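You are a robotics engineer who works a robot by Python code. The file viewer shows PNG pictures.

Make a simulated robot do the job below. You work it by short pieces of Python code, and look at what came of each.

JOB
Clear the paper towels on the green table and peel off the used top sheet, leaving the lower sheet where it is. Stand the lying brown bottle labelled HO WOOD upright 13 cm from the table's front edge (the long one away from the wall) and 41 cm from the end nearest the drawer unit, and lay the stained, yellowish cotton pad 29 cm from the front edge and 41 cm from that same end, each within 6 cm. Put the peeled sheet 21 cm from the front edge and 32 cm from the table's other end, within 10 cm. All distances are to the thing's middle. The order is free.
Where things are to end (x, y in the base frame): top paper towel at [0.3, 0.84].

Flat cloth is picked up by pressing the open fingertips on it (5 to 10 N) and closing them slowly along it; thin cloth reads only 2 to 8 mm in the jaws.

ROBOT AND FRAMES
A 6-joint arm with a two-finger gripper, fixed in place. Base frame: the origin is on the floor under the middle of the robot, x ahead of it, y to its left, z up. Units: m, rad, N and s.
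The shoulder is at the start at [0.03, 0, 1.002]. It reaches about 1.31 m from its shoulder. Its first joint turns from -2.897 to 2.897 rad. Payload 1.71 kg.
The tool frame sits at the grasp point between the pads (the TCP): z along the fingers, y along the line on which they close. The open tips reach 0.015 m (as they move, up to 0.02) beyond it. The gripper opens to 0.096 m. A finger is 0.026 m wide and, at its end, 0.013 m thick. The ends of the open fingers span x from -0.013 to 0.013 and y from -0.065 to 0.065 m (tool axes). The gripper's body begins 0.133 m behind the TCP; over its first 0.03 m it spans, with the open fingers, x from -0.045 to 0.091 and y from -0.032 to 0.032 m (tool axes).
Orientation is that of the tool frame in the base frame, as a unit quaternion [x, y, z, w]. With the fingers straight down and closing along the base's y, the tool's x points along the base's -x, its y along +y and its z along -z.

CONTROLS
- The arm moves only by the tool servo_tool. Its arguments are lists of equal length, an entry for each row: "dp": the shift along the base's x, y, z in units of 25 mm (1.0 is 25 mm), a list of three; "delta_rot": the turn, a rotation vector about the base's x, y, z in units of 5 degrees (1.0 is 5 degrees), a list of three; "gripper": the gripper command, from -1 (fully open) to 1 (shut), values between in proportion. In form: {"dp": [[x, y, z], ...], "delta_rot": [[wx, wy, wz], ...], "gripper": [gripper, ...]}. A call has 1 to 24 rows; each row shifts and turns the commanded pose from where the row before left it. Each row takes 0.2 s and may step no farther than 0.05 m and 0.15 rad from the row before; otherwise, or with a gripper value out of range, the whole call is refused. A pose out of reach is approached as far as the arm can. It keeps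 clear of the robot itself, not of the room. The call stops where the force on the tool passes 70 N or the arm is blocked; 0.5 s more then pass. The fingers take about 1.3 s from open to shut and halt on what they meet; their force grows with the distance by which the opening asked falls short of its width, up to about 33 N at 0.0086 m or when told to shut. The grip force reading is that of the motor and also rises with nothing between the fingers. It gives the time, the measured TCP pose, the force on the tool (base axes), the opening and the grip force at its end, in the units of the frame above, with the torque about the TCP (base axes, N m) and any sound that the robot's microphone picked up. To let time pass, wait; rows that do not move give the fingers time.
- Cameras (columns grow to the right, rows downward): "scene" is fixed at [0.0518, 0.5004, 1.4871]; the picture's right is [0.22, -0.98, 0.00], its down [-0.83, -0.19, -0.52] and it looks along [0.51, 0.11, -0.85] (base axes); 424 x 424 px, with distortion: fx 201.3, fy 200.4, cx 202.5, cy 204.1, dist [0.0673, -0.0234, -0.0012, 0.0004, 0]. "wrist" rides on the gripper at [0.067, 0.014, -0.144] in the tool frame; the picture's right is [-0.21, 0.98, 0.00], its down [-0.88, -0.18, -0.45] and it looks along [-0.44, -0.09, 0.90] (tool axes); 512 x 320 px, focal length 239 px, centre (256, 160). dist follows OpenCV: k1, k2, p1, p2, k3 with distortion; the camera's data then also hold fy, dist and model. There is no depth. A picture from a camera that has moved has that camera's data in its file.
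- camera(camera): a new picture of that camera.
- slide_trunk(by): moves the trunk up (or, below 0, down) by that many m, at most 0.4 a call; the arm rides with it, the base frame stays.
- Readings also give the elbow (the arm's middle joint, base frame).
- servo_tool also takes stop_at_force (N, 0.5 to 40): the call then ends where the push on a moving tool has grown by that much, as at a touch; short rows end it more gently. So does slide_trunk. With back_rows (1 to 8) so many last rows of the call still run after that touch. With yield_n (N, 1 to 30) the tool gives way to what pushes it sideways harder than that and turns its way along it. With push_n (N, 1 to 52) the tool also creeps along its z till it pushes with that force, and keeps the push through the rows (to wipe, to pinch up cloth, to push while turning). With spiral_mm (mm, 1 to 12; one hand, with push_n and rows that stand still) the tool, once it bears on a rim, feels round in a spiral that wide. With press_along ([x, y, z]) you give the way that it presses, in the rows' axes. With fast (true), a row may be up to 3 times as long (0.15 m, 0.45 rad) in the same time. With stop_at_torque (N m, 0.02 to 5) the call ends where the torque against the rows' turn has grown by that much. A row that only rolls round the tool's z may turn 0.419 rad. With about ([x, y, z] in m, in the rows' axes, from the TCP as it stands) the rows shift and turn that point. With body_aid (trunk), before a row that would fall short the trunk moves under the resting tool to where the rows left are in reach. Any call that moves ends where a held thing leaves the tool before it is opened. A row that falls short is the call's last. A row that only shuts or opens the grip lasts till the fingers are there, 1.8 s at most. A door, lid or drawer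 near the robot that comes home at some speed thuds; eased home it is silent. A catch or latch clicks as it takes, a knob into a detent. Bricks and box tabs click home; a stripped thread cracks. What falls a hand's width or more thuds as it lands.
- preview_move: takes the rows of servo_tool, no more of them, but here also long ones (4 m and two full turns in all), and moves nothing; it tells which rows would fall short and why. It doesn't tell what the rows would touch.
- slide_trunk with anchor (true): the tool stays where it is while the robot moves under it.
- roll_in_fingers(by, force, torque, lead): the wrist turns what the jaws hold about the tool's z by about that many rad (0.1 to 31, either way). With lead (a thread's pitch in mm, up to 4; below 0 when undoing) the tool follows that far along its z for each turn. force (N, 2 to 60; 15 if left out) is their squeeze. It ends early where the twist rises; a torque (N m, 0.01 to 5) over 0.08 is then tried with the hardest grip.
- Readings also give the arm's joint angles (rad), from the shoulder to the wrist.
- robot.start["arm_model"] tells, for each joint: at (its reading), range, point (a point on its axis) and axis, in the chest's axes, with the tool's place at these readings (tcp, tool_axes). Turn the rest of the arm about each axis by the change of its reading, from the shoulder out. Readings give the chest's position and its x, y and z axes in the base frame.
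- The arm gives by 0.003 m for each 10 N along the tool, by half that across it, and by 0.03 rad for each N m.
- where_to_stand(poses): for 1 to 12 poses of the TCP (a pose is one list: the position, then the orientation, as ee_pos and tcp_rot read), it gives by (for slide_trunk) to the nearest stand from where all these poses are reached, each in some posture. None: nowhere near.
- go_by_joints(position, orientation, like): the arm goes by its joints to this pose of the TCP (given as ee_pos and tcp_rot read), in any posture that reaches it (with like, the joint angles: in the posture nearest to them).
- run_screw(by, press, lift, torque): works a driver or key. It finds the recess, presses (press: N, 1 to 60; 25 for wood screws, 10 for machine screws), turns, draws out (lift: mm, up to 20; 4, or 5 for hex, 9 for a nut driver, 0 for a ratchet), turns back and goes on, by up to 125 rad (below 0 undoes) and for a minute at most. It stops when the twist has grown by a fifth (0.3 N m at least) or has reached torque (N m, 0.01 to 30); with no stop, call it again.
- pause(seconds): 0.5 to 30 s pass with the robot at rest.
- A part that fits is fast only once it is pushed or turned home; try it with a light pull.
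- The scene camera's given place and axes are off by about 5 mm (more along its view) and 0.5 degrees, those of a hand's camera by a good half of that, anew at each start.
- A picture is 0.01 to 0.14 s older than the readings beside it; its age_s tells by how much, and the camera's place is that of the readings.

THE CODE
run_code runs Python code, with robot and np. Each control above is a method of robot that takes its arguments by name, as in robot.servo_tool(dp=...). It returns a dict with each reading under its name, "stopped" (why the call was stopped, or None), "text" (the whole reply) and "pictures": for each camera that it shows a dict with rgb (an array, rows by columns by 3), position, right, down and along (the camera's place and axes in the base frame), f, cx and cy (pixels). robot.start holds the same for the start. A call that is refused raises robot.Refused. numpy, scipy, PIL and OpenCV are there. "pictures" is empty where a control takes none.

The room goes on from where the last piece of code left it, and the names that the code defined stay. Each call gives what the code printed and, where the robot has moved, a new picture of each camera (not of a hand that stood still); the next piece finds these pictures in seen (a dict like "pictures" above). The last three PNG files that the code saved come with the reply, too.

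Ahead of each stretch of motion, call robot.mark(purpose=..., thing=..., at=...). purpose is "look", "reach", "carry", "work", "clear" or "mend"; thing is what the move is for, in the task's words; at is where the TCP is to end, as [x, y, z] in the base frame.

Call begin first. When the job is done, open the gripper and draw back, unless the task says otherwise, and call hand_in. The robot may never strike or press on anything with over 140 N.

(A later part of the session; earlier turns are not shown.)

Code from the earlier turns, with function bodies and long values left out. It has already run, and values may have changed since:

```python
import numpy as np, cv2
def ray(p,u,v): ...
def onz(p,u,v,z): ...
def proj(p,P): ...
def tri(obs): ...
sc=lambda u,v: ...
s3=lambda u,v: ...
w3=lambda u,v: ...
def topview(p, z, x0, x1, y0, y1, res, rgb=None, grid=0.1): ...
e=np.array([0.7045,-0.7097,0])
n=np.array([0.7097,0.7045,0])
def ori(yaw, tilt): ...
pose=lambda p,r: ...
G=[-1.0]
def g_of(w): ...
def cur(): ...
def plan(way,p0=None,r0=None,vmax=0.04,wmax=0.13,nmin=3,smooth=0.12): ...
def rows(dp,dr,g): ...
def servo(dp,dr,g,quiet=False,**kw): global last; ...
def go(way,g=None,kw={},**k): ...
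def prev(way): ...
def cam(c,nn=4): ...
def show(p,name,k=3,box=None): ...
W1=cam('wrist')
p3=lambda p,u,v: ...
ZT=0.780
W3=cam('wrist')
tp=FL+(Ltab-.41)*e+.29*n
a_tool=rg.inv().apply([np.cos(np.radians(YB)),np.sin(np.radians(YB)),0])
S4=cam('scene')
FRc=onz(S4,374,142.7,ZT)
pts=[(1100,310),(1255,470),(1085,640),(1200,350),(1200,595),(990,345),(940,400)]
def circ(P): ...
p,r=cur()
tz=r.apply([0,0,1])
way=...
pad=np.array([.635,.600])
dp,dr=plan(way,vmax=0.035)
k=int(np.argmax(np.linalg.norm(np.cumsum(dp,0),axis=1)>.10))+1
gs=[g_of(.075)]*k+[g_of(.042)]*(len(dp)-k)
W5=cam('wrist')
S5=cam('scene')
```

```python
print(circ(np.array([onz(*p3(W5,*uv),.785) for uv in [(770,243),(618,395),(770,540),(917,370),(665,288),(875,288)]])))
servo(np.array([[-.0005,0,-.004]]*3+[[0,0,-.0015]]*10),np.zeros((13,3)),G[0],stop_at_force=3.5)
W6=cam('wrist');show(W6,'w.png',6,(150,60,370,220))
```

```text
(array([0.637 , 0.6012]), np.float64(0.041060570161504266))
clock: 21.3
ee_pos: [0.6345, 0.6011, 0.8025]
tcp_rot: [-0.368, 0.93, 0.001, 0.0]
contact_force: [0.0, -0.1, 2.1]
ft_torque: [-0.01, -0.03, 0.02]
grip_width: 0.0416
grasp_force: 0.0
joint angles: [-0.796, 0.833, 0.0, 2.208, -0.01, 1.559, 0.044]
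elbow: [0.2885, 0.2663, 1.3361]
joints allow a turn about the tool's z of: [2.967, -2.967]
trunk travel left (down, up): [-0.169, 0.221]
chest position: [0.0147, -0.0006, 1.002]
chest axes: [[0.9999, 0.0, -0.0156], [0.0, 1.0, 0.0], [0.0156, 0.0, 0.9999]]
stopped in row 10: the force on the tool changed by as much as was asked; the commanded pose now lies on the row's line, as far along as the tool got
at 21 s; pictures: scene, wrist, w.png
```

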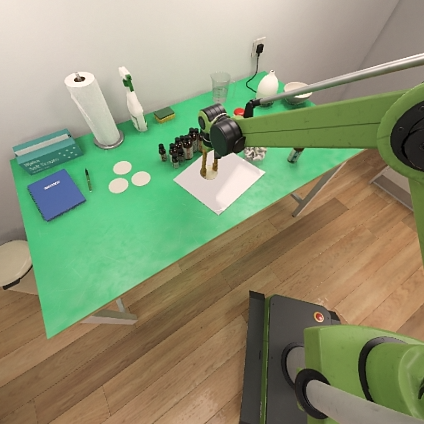

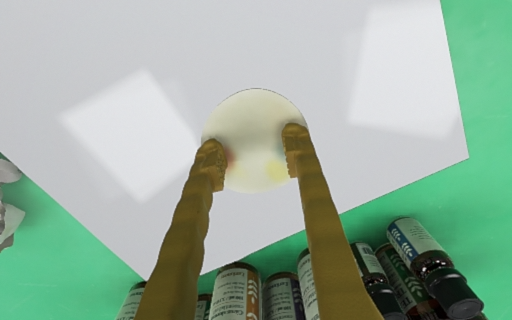

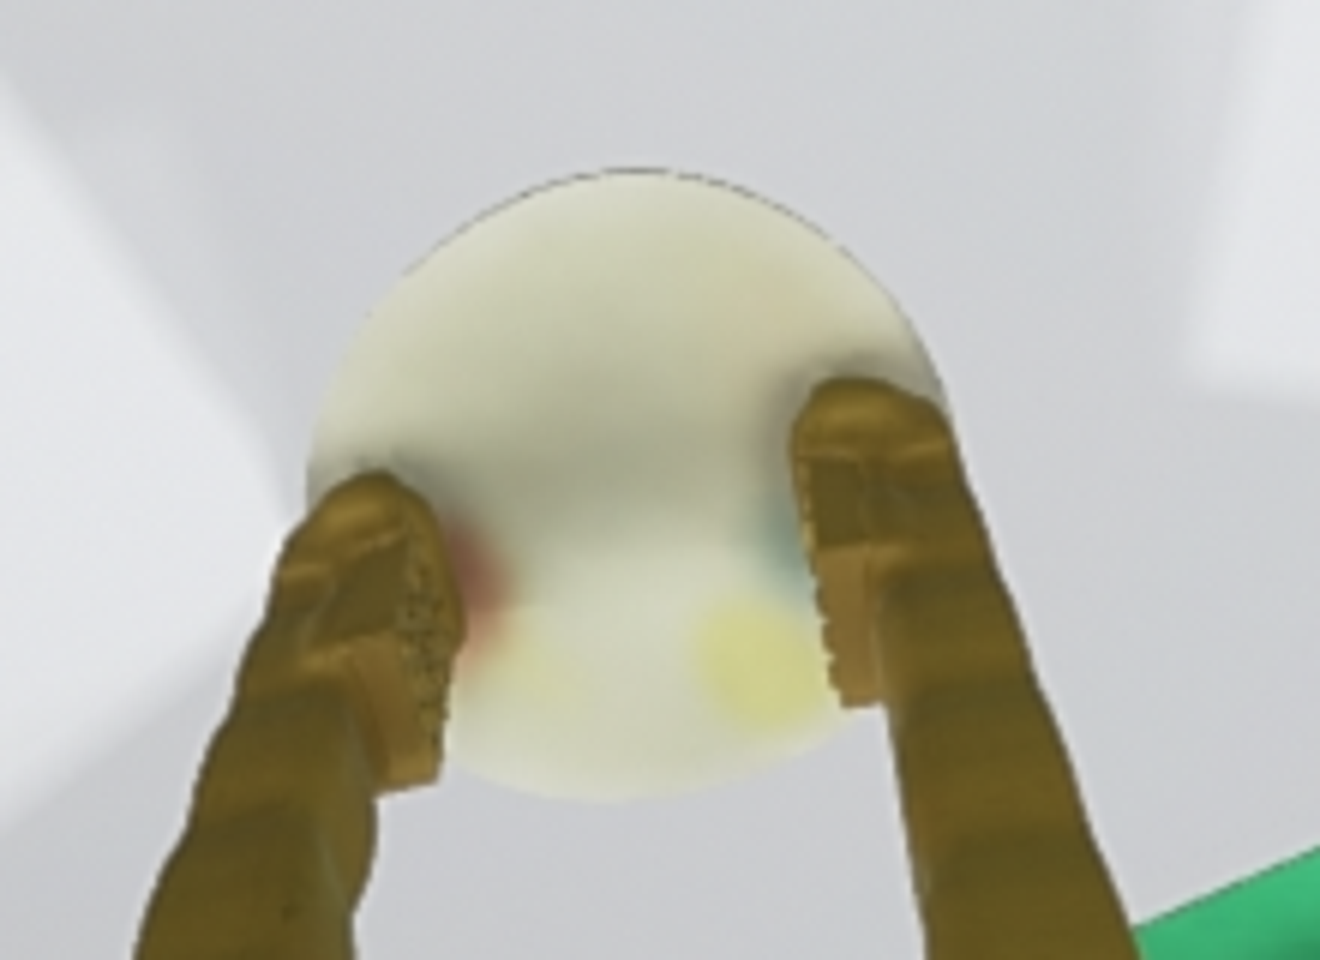

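```python
gs=[G[0]]*3+[g_of(w) for w in np.arange(.038,0,-.004)]+[1]
servo(np.zeros((len(gs),3)),np.zeros((len(gs),3)),gs,push_n=5)
W7=cam('wrist');show(W7,'w.png',3);S7=cam('scene');show(S7,'s.png',8,(150,120,290,225))
```

```text
clock: 27.3
ee_pos: [0.6347, 0.6012, 0.8022]
tcp_rot: [-0.367, 0.93, 0.001, 0.002]
contact_force: [-0.3, 0.1, 5.5]
mean force: [0.29, -0.27, 4.94]
ft_torque: [-0.01, -0.01, 0.02]
grip_width: 0.0039
grasp_force: 32.5
joint angles: [-0.796, 0.831, 0.0, 2.21, -0.01, 1.555, 0.044]
elbow: [0.2885, 0.2663, 1.3361]
joints allow a turn about the tool's z of: [2.967, -2.967]
trunk travel left (down, up): [-0.169, 0.221]
chest position: [0.0146, -0.0007, 1.002]
chest axes: [[0.9999, 0.0, -0.0155], [0.0, 1.0, 0.0], [0.0155, 0.0, 0.9999]]
at 27 s; pictures: scene, wrist, w.png, s.png
```

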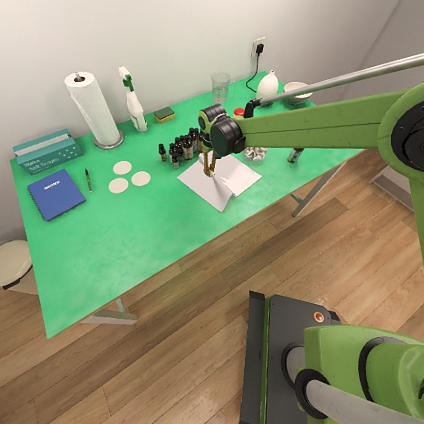

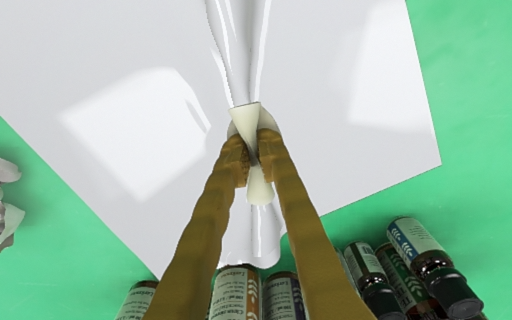

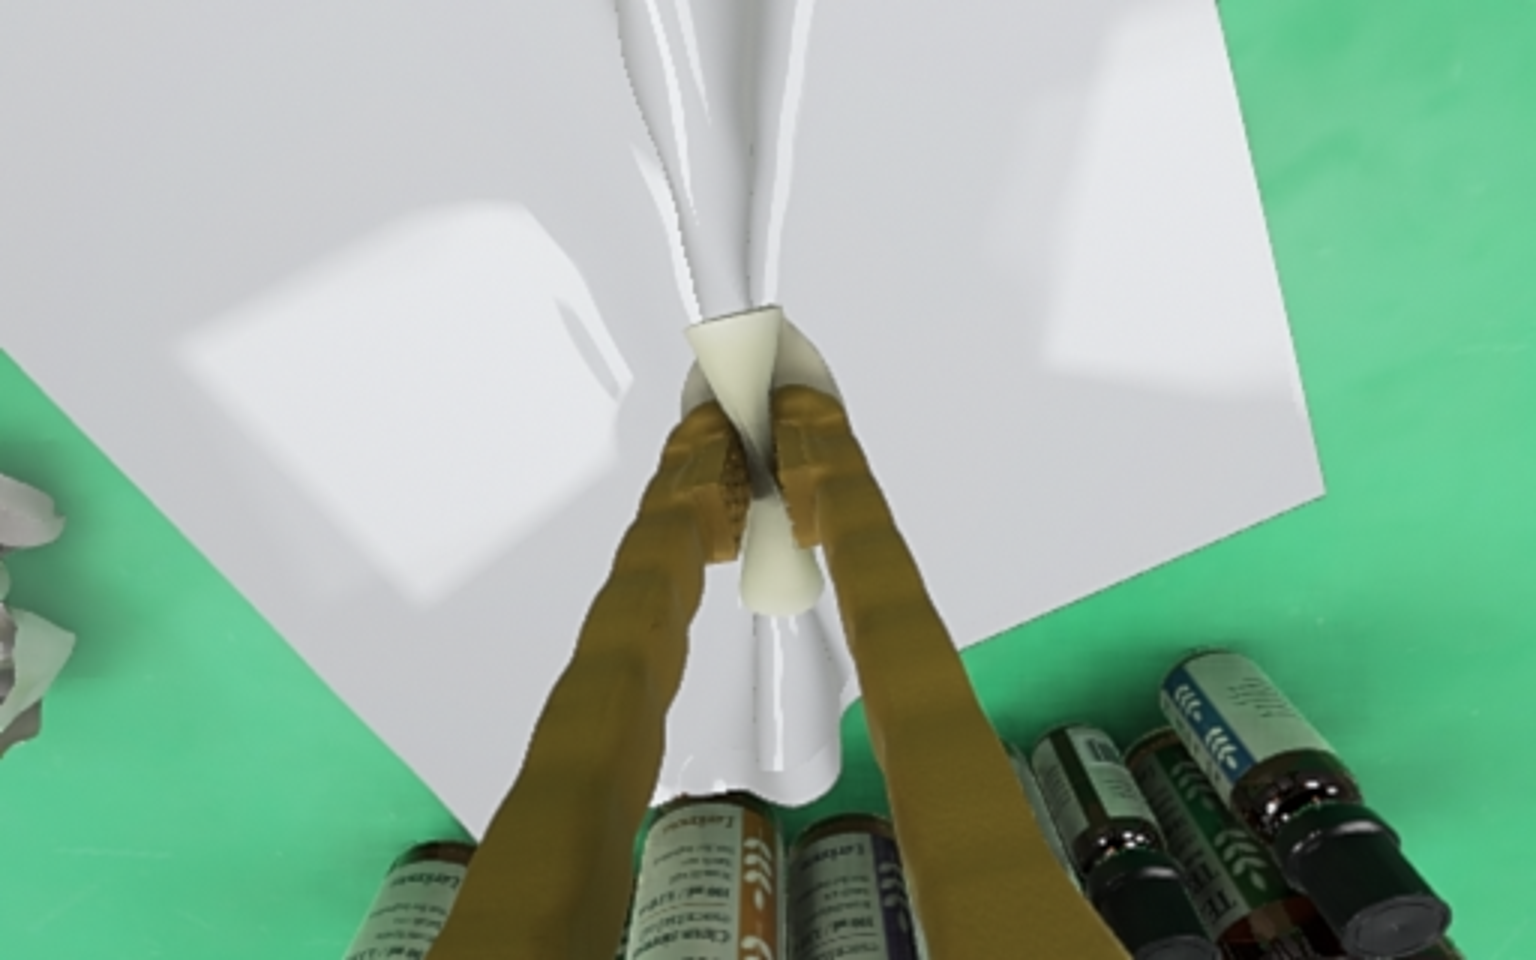

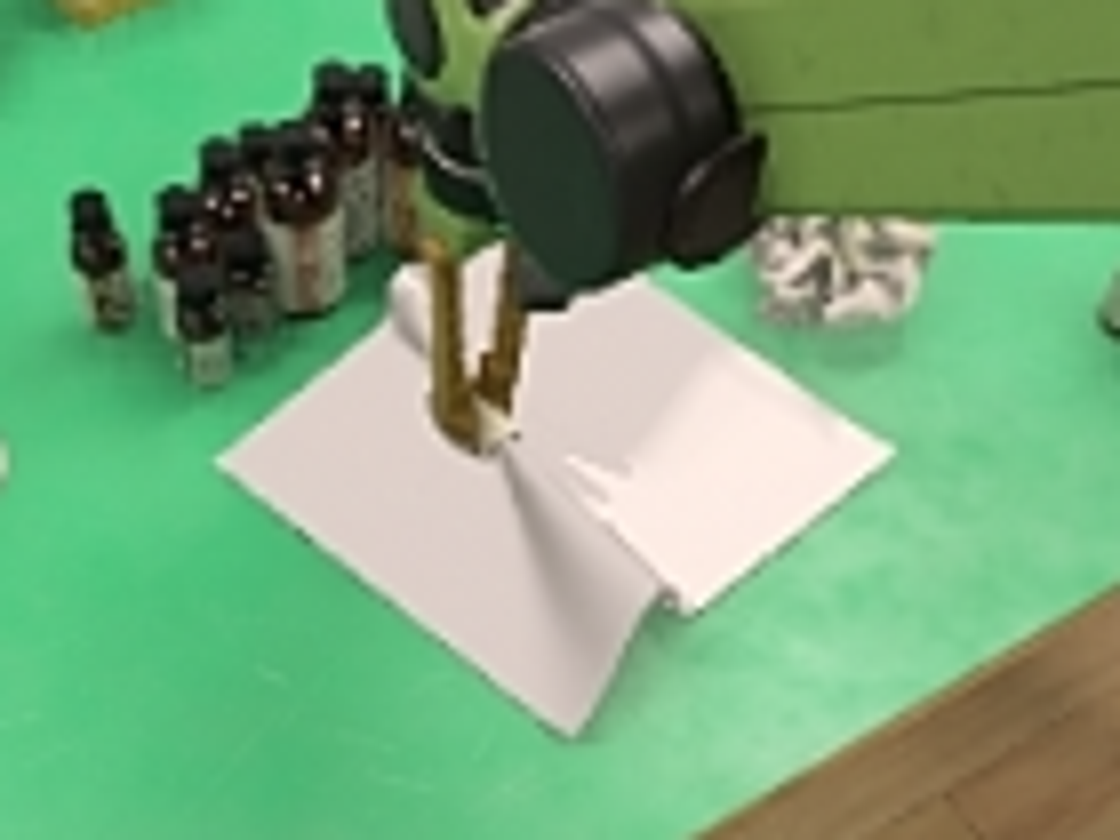

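```python
robot.mark(purpose='work',thing='stained yellowish cotton pad: ease it free of the paper towels',at=[.635,.601,.835])
dz=[.003,.004,.006,.007,.006,.004]
servo(np.array([[0,0,d] for d in dz]),np.zeros((6,3)),[1,1,g_of(.008),g_of(.008),g_of(.012),g_of(.012)])
def look(k=3):
    global W,S
    W=cam('wrist');show(W,'w.png',k);S=cam('scene');show(S,'s.png',8,(150,120,290,225));return W,S
W8,S8=look()
```

```text
clock: 29.0
ee_pos: [0.6349, 0.5996, 0.8302]
tcp_rot: [-0.367, 0.93, 0.0, 0.001]
contact_force: [-0.3, 0.4, -0.4]
ft_torque: [0.04, 0.04, 0.03]
grip_width: 0.0126
grasp_force: 0.1
joint angles: [-0.796, 0.798, 0.0, 2.166, -0.01, 1.557, 0.045]
elbow: [0.2808, 0.2566, 1.3488]
joints allow a turn about the tool's z of: [2.967, -2.967]
trunk travel left (down, up): [-0.169, 0.221]
chest position: [0.0148, -0.0005, 1.002]
chest axes: [[0.9999, 0.0, -0.0158], [0.0, 1.0, -0.0002], [0.0158, 0.0002, 0.9999]]
at 29 s; pictures: scene, wrist, w.png, s.png
```

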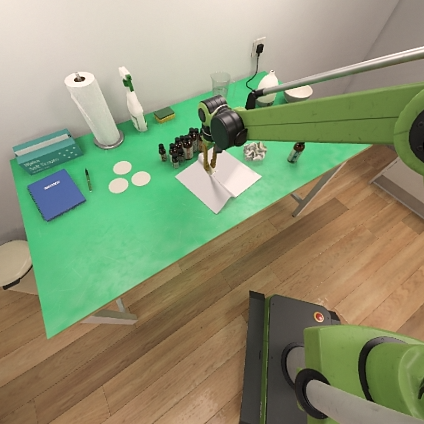

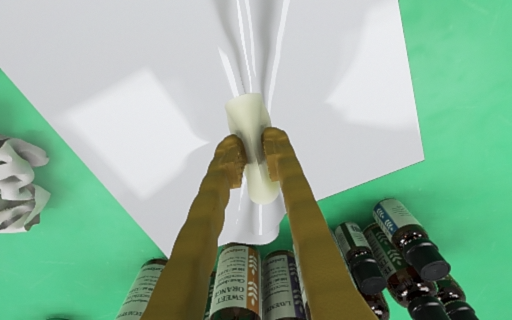

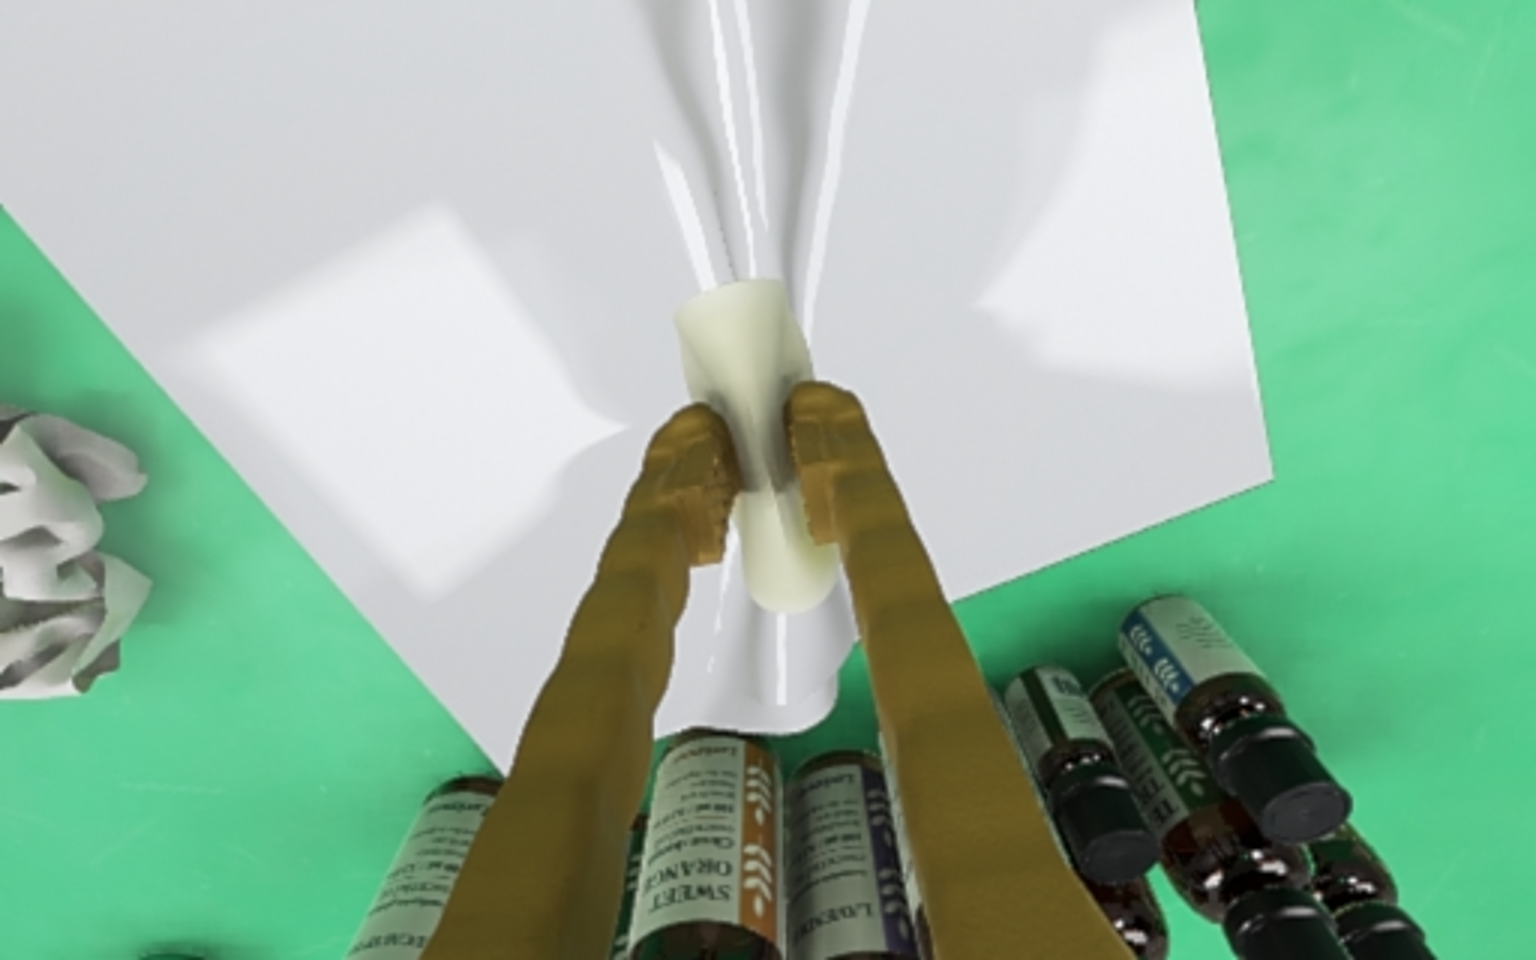

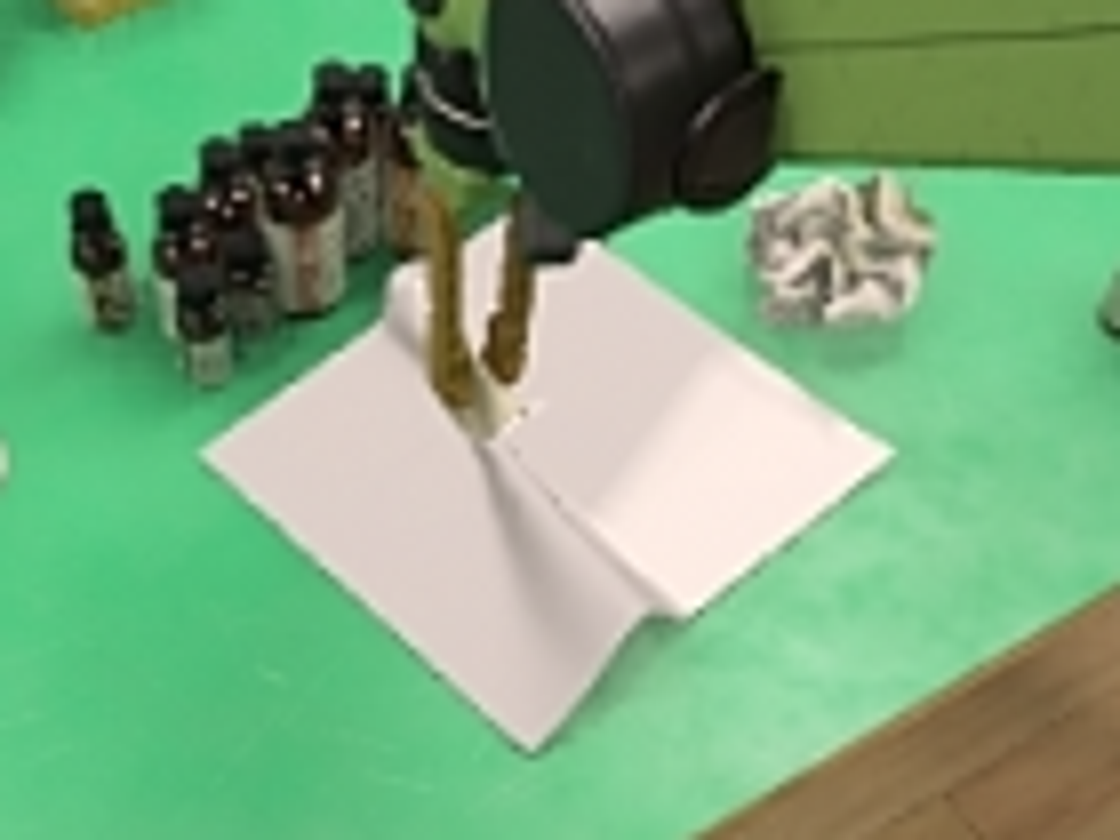

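```python
s8=lambda p,u,v:(p,u/8+150-.5,v/8+120-.5)
for z in (.80,.81,.82,.83):
    A=onz(*p3(W8,735,283),z);B=onz(*p3(W8,785,612),z);print(z,A,B,np.linalg.norm(A-B),(proj(S8,A)+.5-[150,120])*8)
print('before')
for z in (.79,.80,.81):
    A=onz(*p3(W7,735,315),z);B=onz(*p3(W7,782,615),z);print(z,A,B,np.linalg.norm(A-B),(proj(S8,A)+.5-[150,120])*8)
show(W8,'w.png',7,(180,60,330,250));show(cam('scene',8),'s.png',24,(190,150,240,195))
```

```text
0.8 [0.6091 0.5755 0.8   ] [0.6855 0.6367 0.8   ] 0.097842181763108 [[515.3501 454.5839]]
0.81 [0.6072 0.5749 0.81  ] [0.6792 0.6325 0.81  ] 0.09225119994807324 [[516.7436 445.6429]]
0.82 [0.6053 0.5743 0.82  ] [0.6729 0.6284 0.82  ] 0.08666021813303859 [[518.169  436.4992]]
0.83 [0.6034 0.5736 0.83  ] [0.6667 0.6243 0.83  ] 0.08106923631800375 [[519.6274 427.1454]]
before
0.79 [0.6108 0.5777 0.79  ] [0.6746 0.629  0.79  ] 0.08181755749802241 [[511.2645 463.047 ]]
0.8 [0.6085 0.5768 0.8   ] [0.6682 0.6249 0.8   ] 0.07658959855246192 [[512.8544 454.9514]]
0.81 [0.6062 0.576  0.81  ] [0.6618 0.6207 0.81  ] 0.07136163960690134 [[514.481  446.6699]]
at 29 s; pictures: w.png, s.png
```

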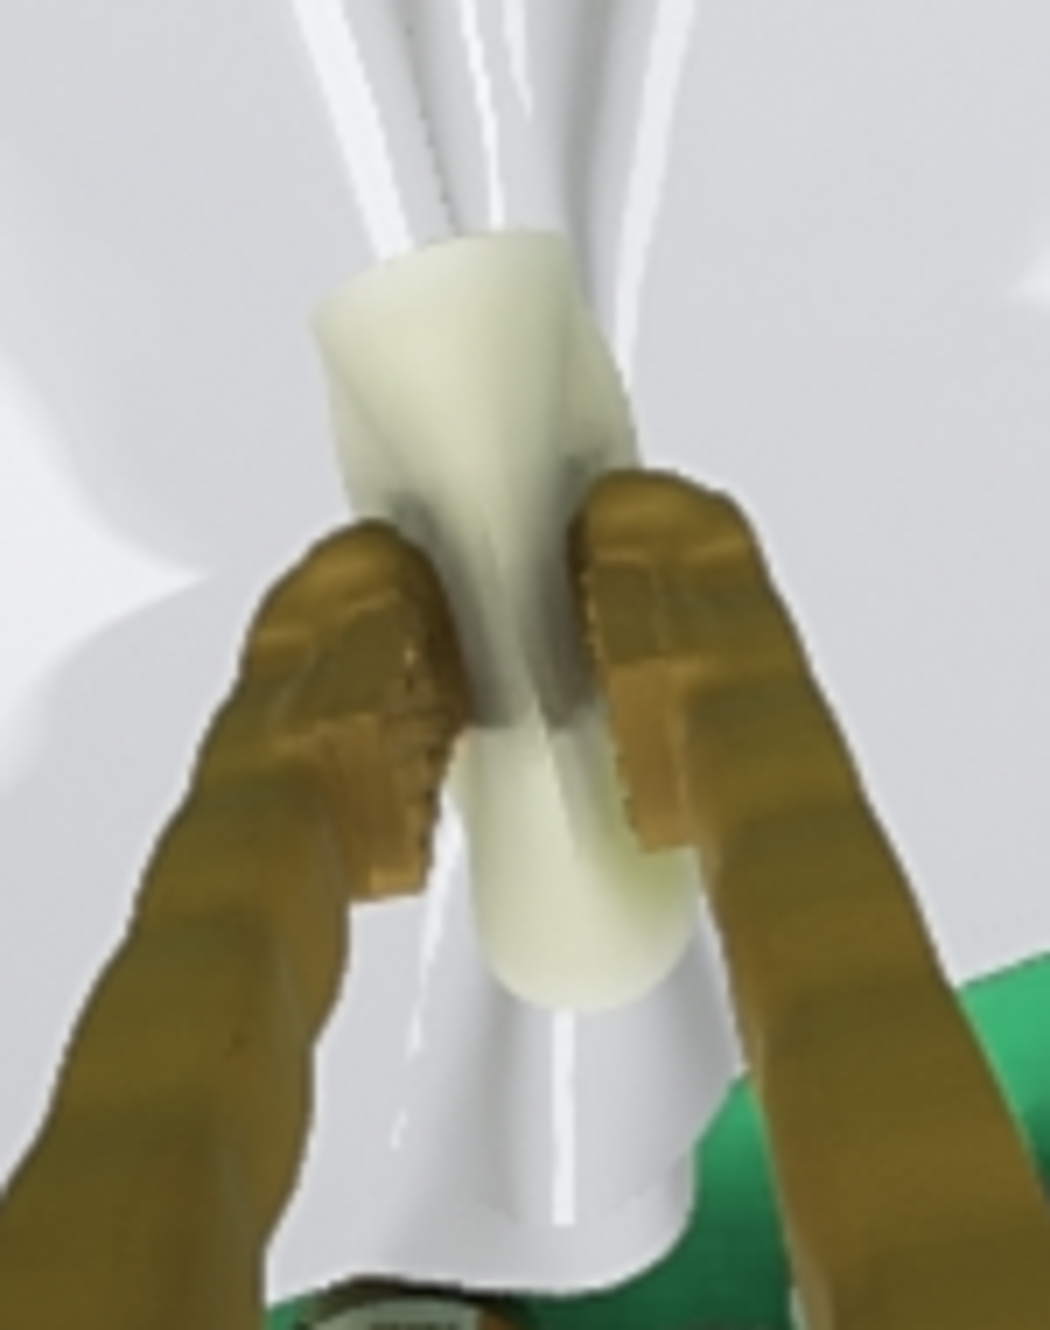

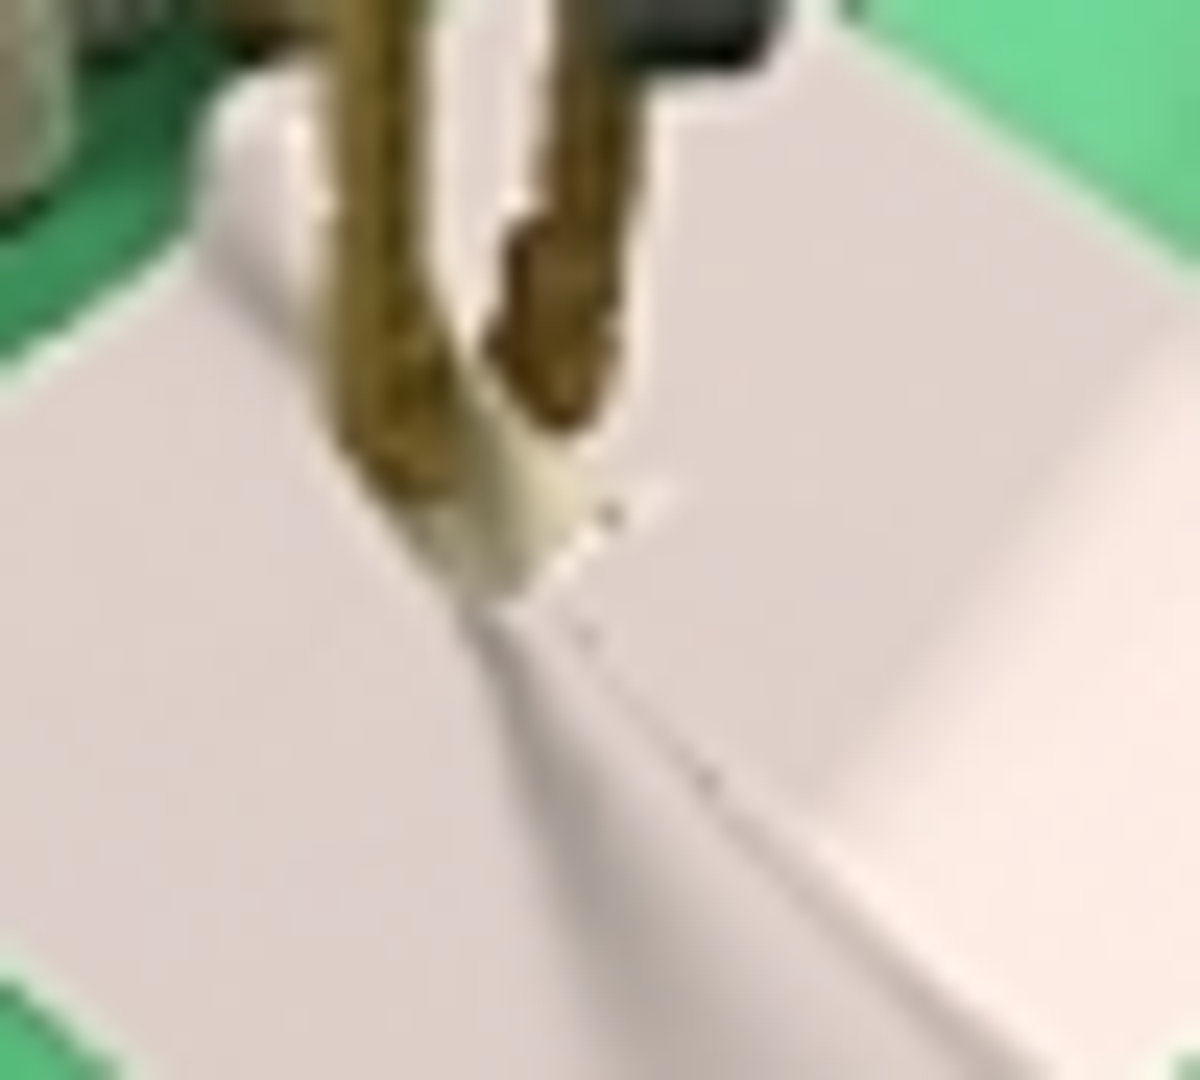

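```python
robot.mark(purpose='carry',thing='stained yellowish cotton pad',at=[tp[0],tp[1],ZT+.022])
dz=[.004,.007,.008,.008,.008,.008,.007]
servo(np.array([[0,0,d] for d in dz]),np.zeros((7,3)),[G[0],G[0],g_of(.006),1,1,1,1])
W9,S9=look()
```

```text
clock: 30.8
ee_pos: [0.6337, 0.6007, 0.8816]
tcp_rot: [-0.368, 0.93, 0.001, 0.001]
contact_force: [-0.2, 0.1, -1.0]
ft_torque: [0.01, -0.02, -0.04]
grip_width: 0.0037
grasp_force: 7.1
joint angles: [-0.798, 0.744, 0.0, 2.084, -0.009, 1.559, 0.045]
elbow: [0.2668, 0.2426, 1.3687]
joints allow a turn about the tool's z of: [2.967, -2.967]
trunk travel left (down, up): [-0.169, 0.221]
chest position: [0.0147, -0.0006, 1.002]
chest axes: [[0.9999, 0.0, -0.0156], [0.0, 1.0, -0.0001], [0.0156, 0.0001, 0.9999]]
at 31 s; pictures: scene, wrist, w.png, s.png
```

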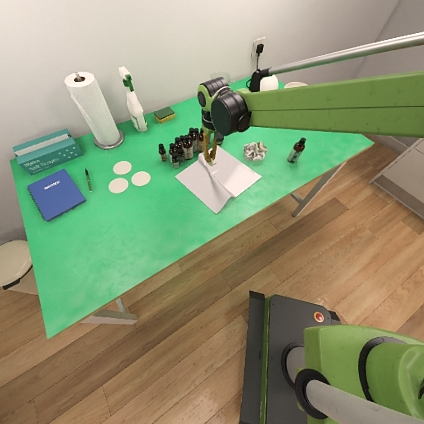

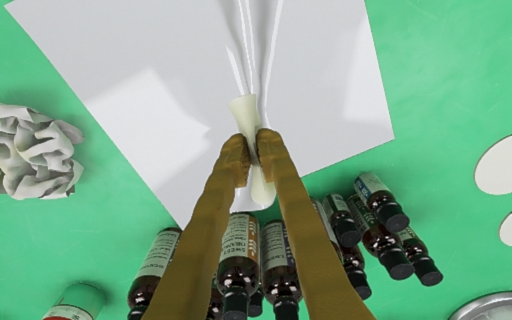

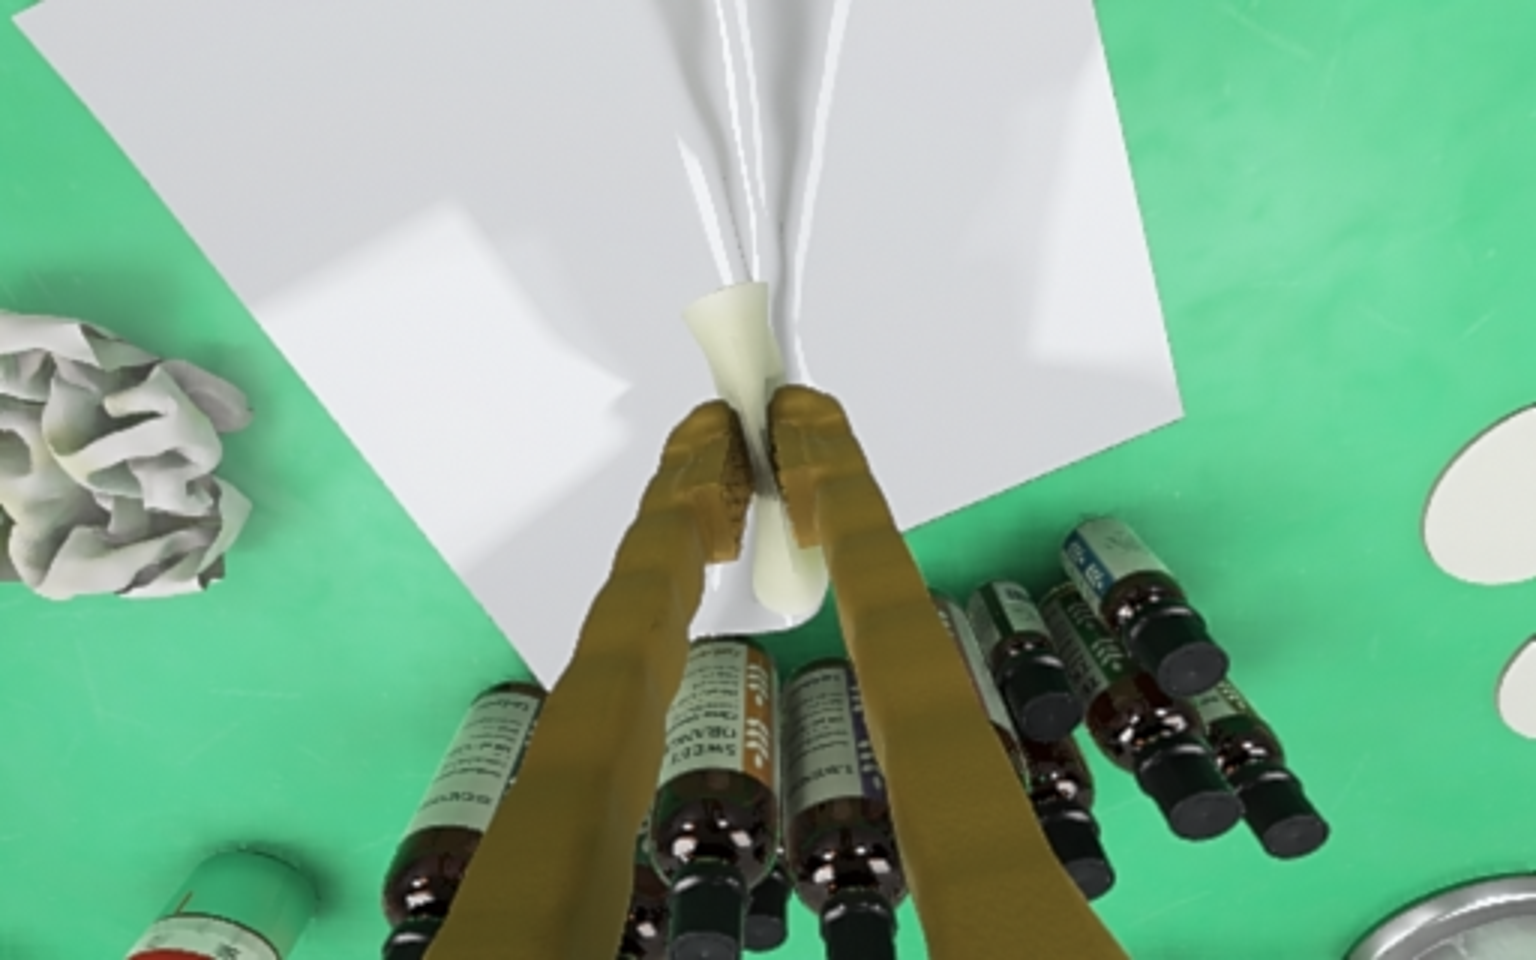

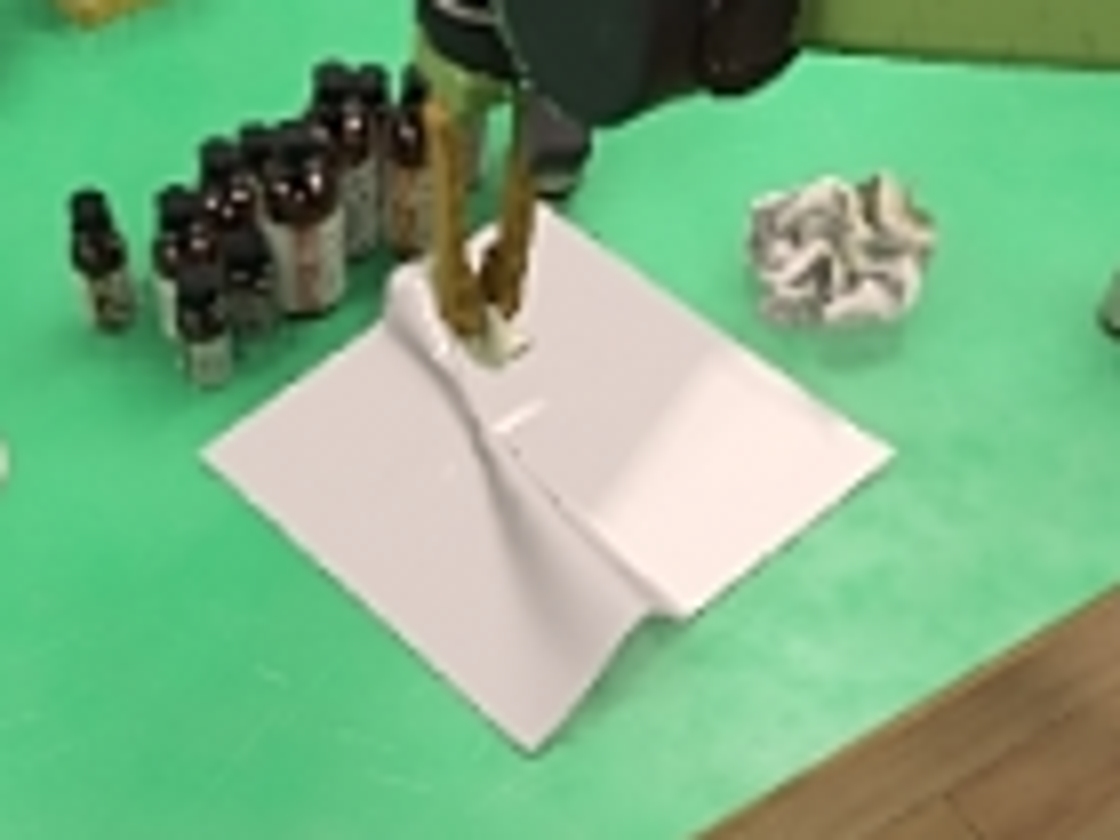

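```python
go([([.69,.53,ZT+.13],ori(40,0)),([.86,.38,ZT+.13],ori(30,0)),([tp[0],tp[1],ZT+.085],ori(28,0)),([tp[0],tp[1],ZT+.042],ori(28,0))],g=1,vmax=0.03)
Wa=cam('wrist');show(Wa,'w0.png',2)
servo(np.array([[0,0,-.003]]*5),np.zeros((5,3)),[g_of(w) for w in (.013,.018,.022,.026,.030)])
W=cam('wrist');show(W,'w.png');S=cam('scene');show(S,'s.png',6,(140,80,340,260))
```

```text
clock: 34.7
ee_pos: [0.9019, 0.3513, 0.8196]
tcp_rot: [-0.243, 0.97, 0.0, 0.0]
contact_force: [-0.3, -1.0, 0.5]
ft_torque: [0.01, 0.01, 0.02]
grip_width: 0.0037
grasp_force: 6.6
joint angles: [-0.389, 0.963, 0.0, 2.021, -0.003, 1.557, -0.101]
elbow: [0.4094, 0.1543, 1.2851]
joints allow a turn about the tool's z of: [2.967, -2.793]
trunk travel left (down, up): [-0.169, 0.221]
chest position: [0.0157, 0.0004, 1.002]
chest axes: [[0.9999, 0.0, -0.0161], [0.0, 1.0, -0.0002], [0.0161, 0.0002, 0.9999]]
clock: 36.1
ee_pos: [0.9022, 0.3505, 0.8065]
tcp_rot: [-0.243, 0.97, 0.002, -0.002]
contact_force: [-0.6, 0.0, 0.9]
ft_torque: [0.0, -0.05, 0.0]
grip_width: 0.0299
grasp_force: 0.1
joint angles: [-0.387, 0.977, 0.0, 2.04, -0.002, 1.56, -0.103]
elbow: [0.4151, 0.1584, 1.2799]
joints allow a turn about the tool's z of: [2.967, -2.793]
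trunk travel left (down, up): [-0.169, 0.221]
chest position: [0.0154, 0.0003, 1.002]
chest axes: [[0.9999, 0.0, -0.0158], [0.0, 1.0, 0.0], [0.0158, 0.0, 0.9999]]
at 36 s; pictures: scene, wrist, w0.png, w.png, s.png
```

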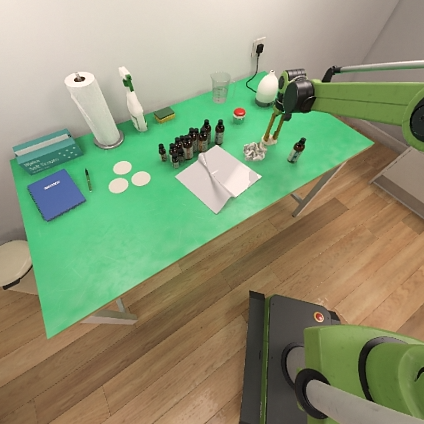

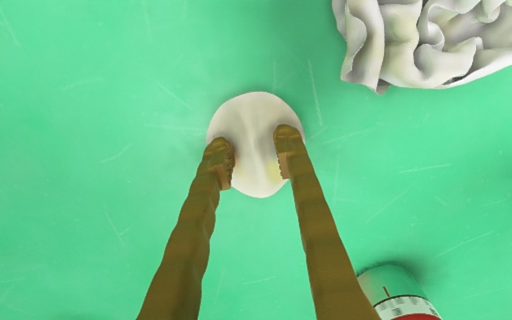

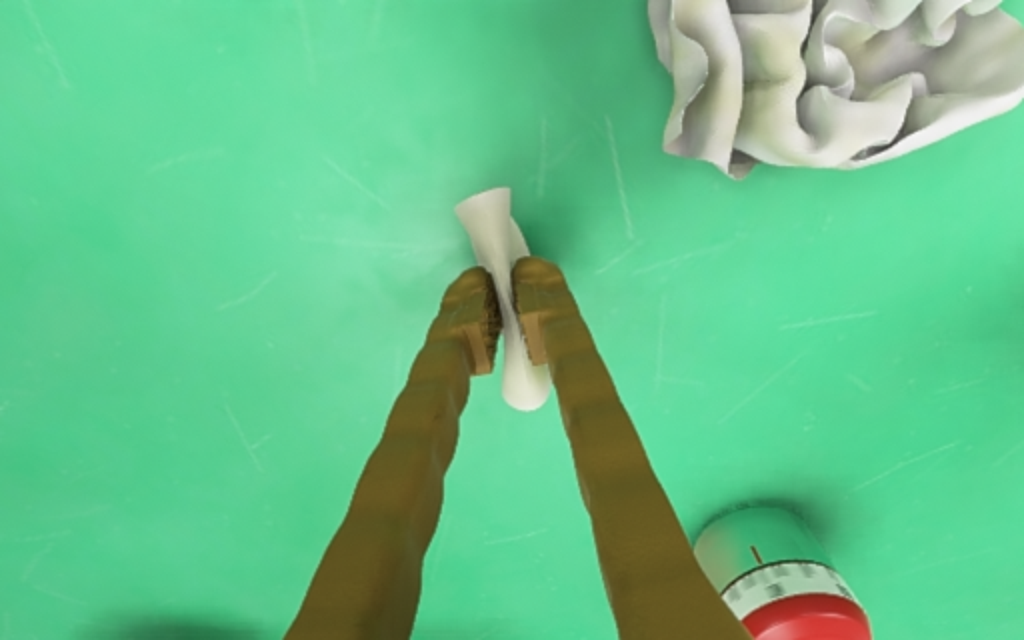

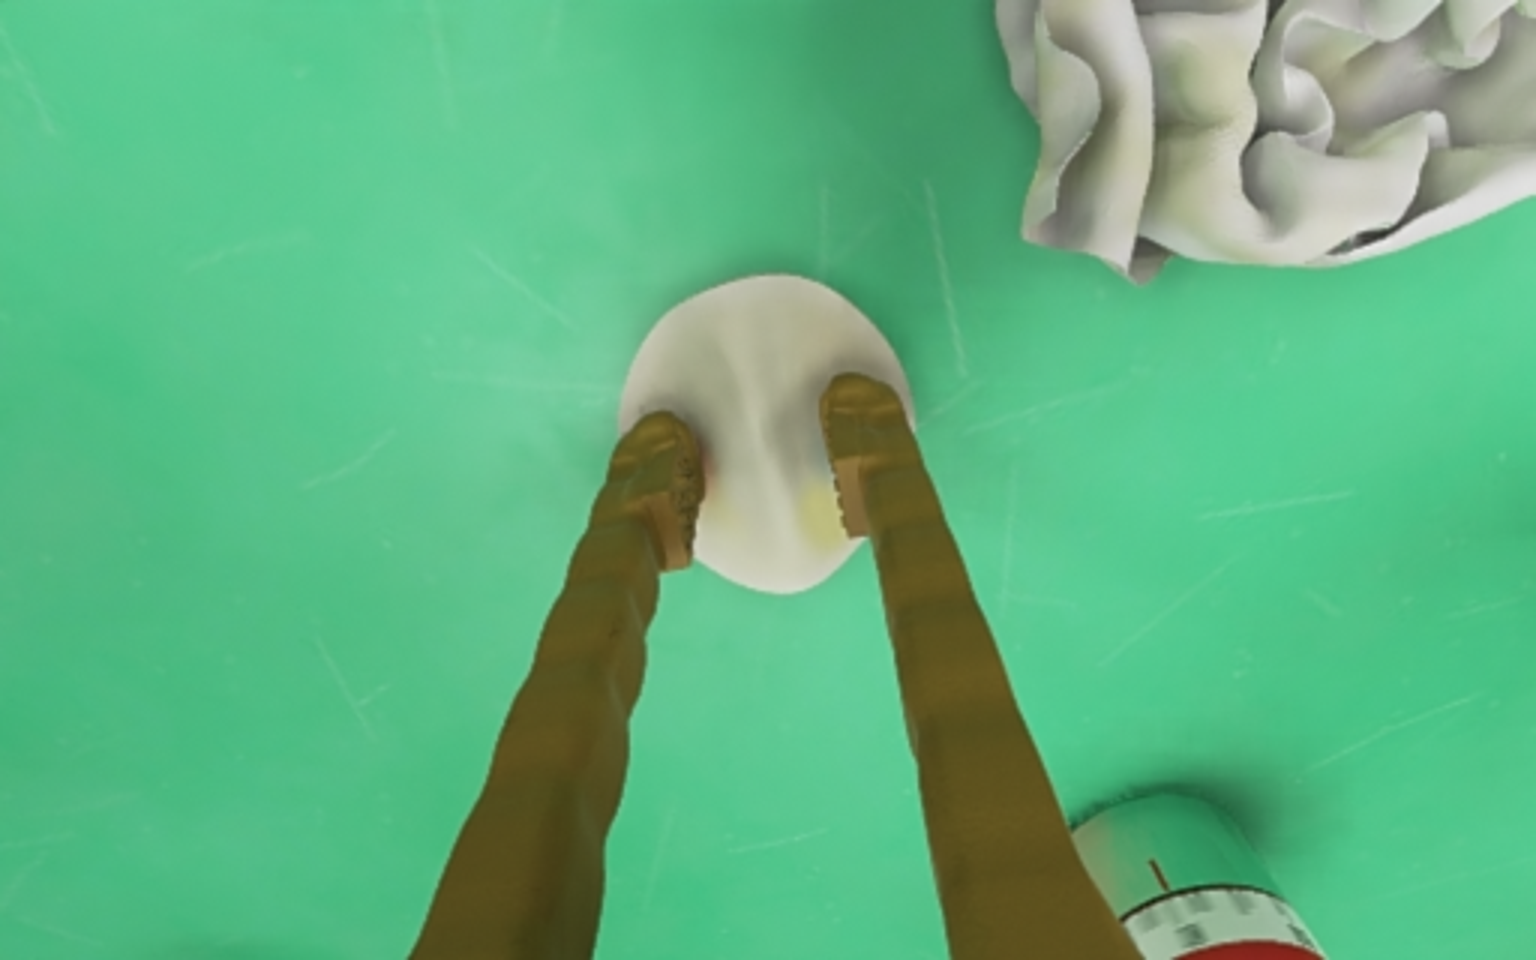

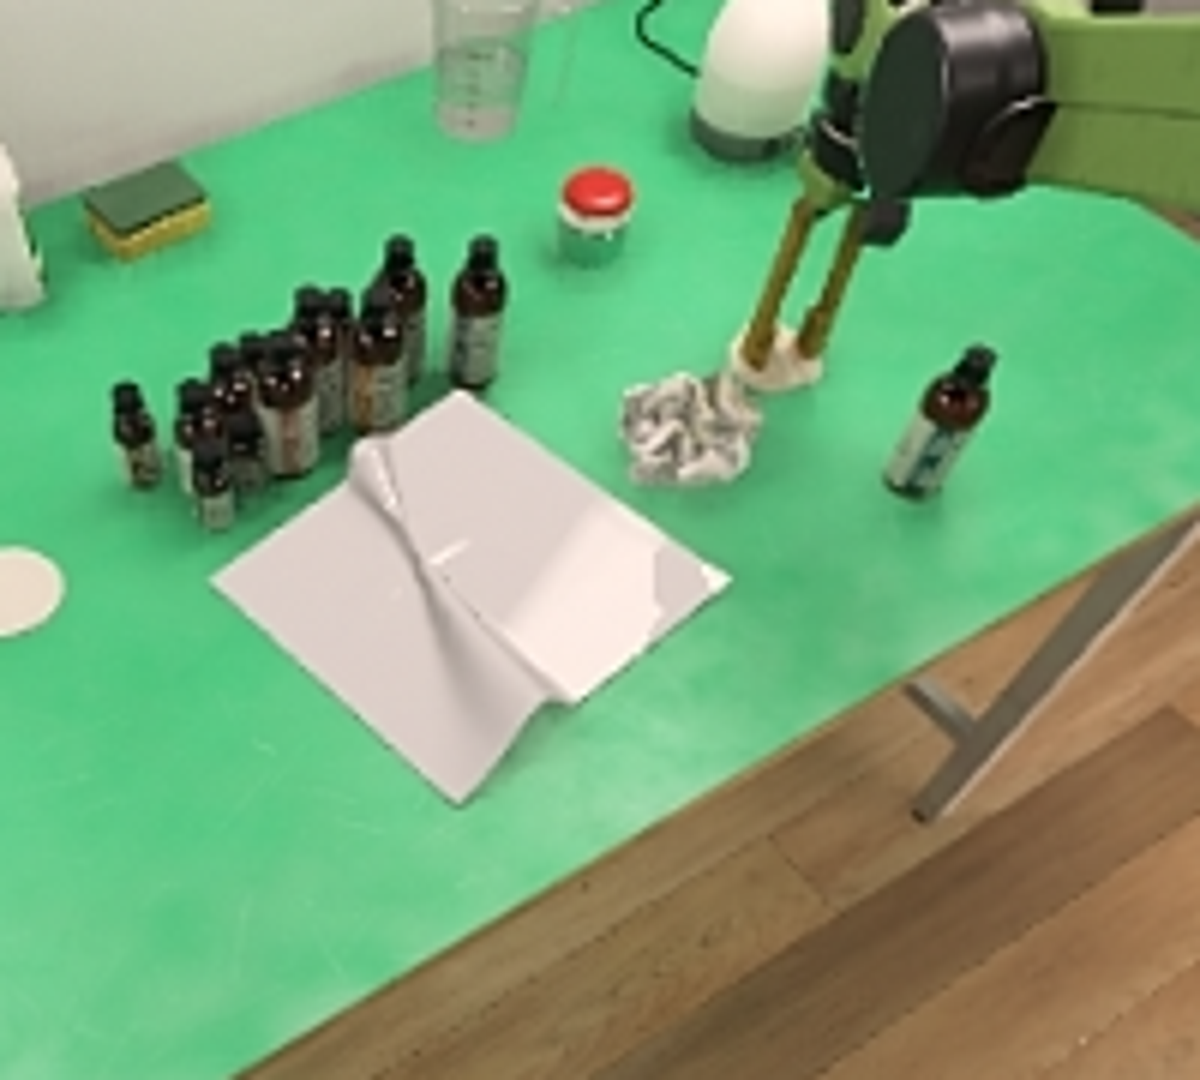

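```python
s6=lambda p,u,v:(p,u/6+140-.5,v/6+80-.5)
for z in (.79,.80,.81): print(onz(*s6(S,545,700),z))
print([onz(*s6(S,*uv),.782) for uv in [(458,806),(575,705),(733,578),(460,388),(208,580)]])
p,r=cur()
way=[([p[0]-.004,p[1]+.001,ZT+.085],ori(28,0)),([.83,.375,ZT+.13],ori(31,4)),([.60,.44,ZT+.12],ori(42,28)),([.515,.472,ZT+.07],ori(45,35))]
prev(way+[([.525,.48,ZT+.02],ori(45,35))])
robot.mark(purpose='reach',thing='used top paper towel sheet',at=[.53,.49,ZT+.025])
go(way,g=g_of(.045),vmax=.035)
W10,S10=look()
```

```text
[0.5286 0.49   0.79  ]
[0.5218 0.4901 0.8   ]
[0.5149 0.4903 0.81  ]
[array([0.4374, 0.5332, 0.782 ]), array([0.5345, 0.4689, 0.782 ]), array([0.6723, 0.371 , 0.782 ]), array([0.8266, 0.6061, 0.782 ]), array([0.5853, 0.7509, 0.782 ])]
every row is in reach
clock: 39.7
ee_pos: [0.5156, 0.4721, 0.85]
tcp_rot: [-0.363, 0.881, 0.115, 0.282]
contact_force: [0.0, 0.4, 0.9]
ft_torque: [0.02, 0.02, 0.01]
grip_width: 0.0448
grasp_force: 0.1
joint angles: [-0.791, 0.394, 0.0, 2.625, -0.021, 0.942, 0.014]
elbow: [0.1664, 0.14, 1.4611]
joints allow a turn about the tool's z of: [2.967, -2.967]
trunk travel left (down, up): [-0.169, 0.221]
chest position: [0.0153, 0.0002, 1.002]
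chest axes: [[0.9999, 0.0, -0.0157], [0.0, 1.0, 0.0], [0.0157, 0.0, 0.9999]]
at 40 s; pictures: scene, wrist, w.png, s.png
```

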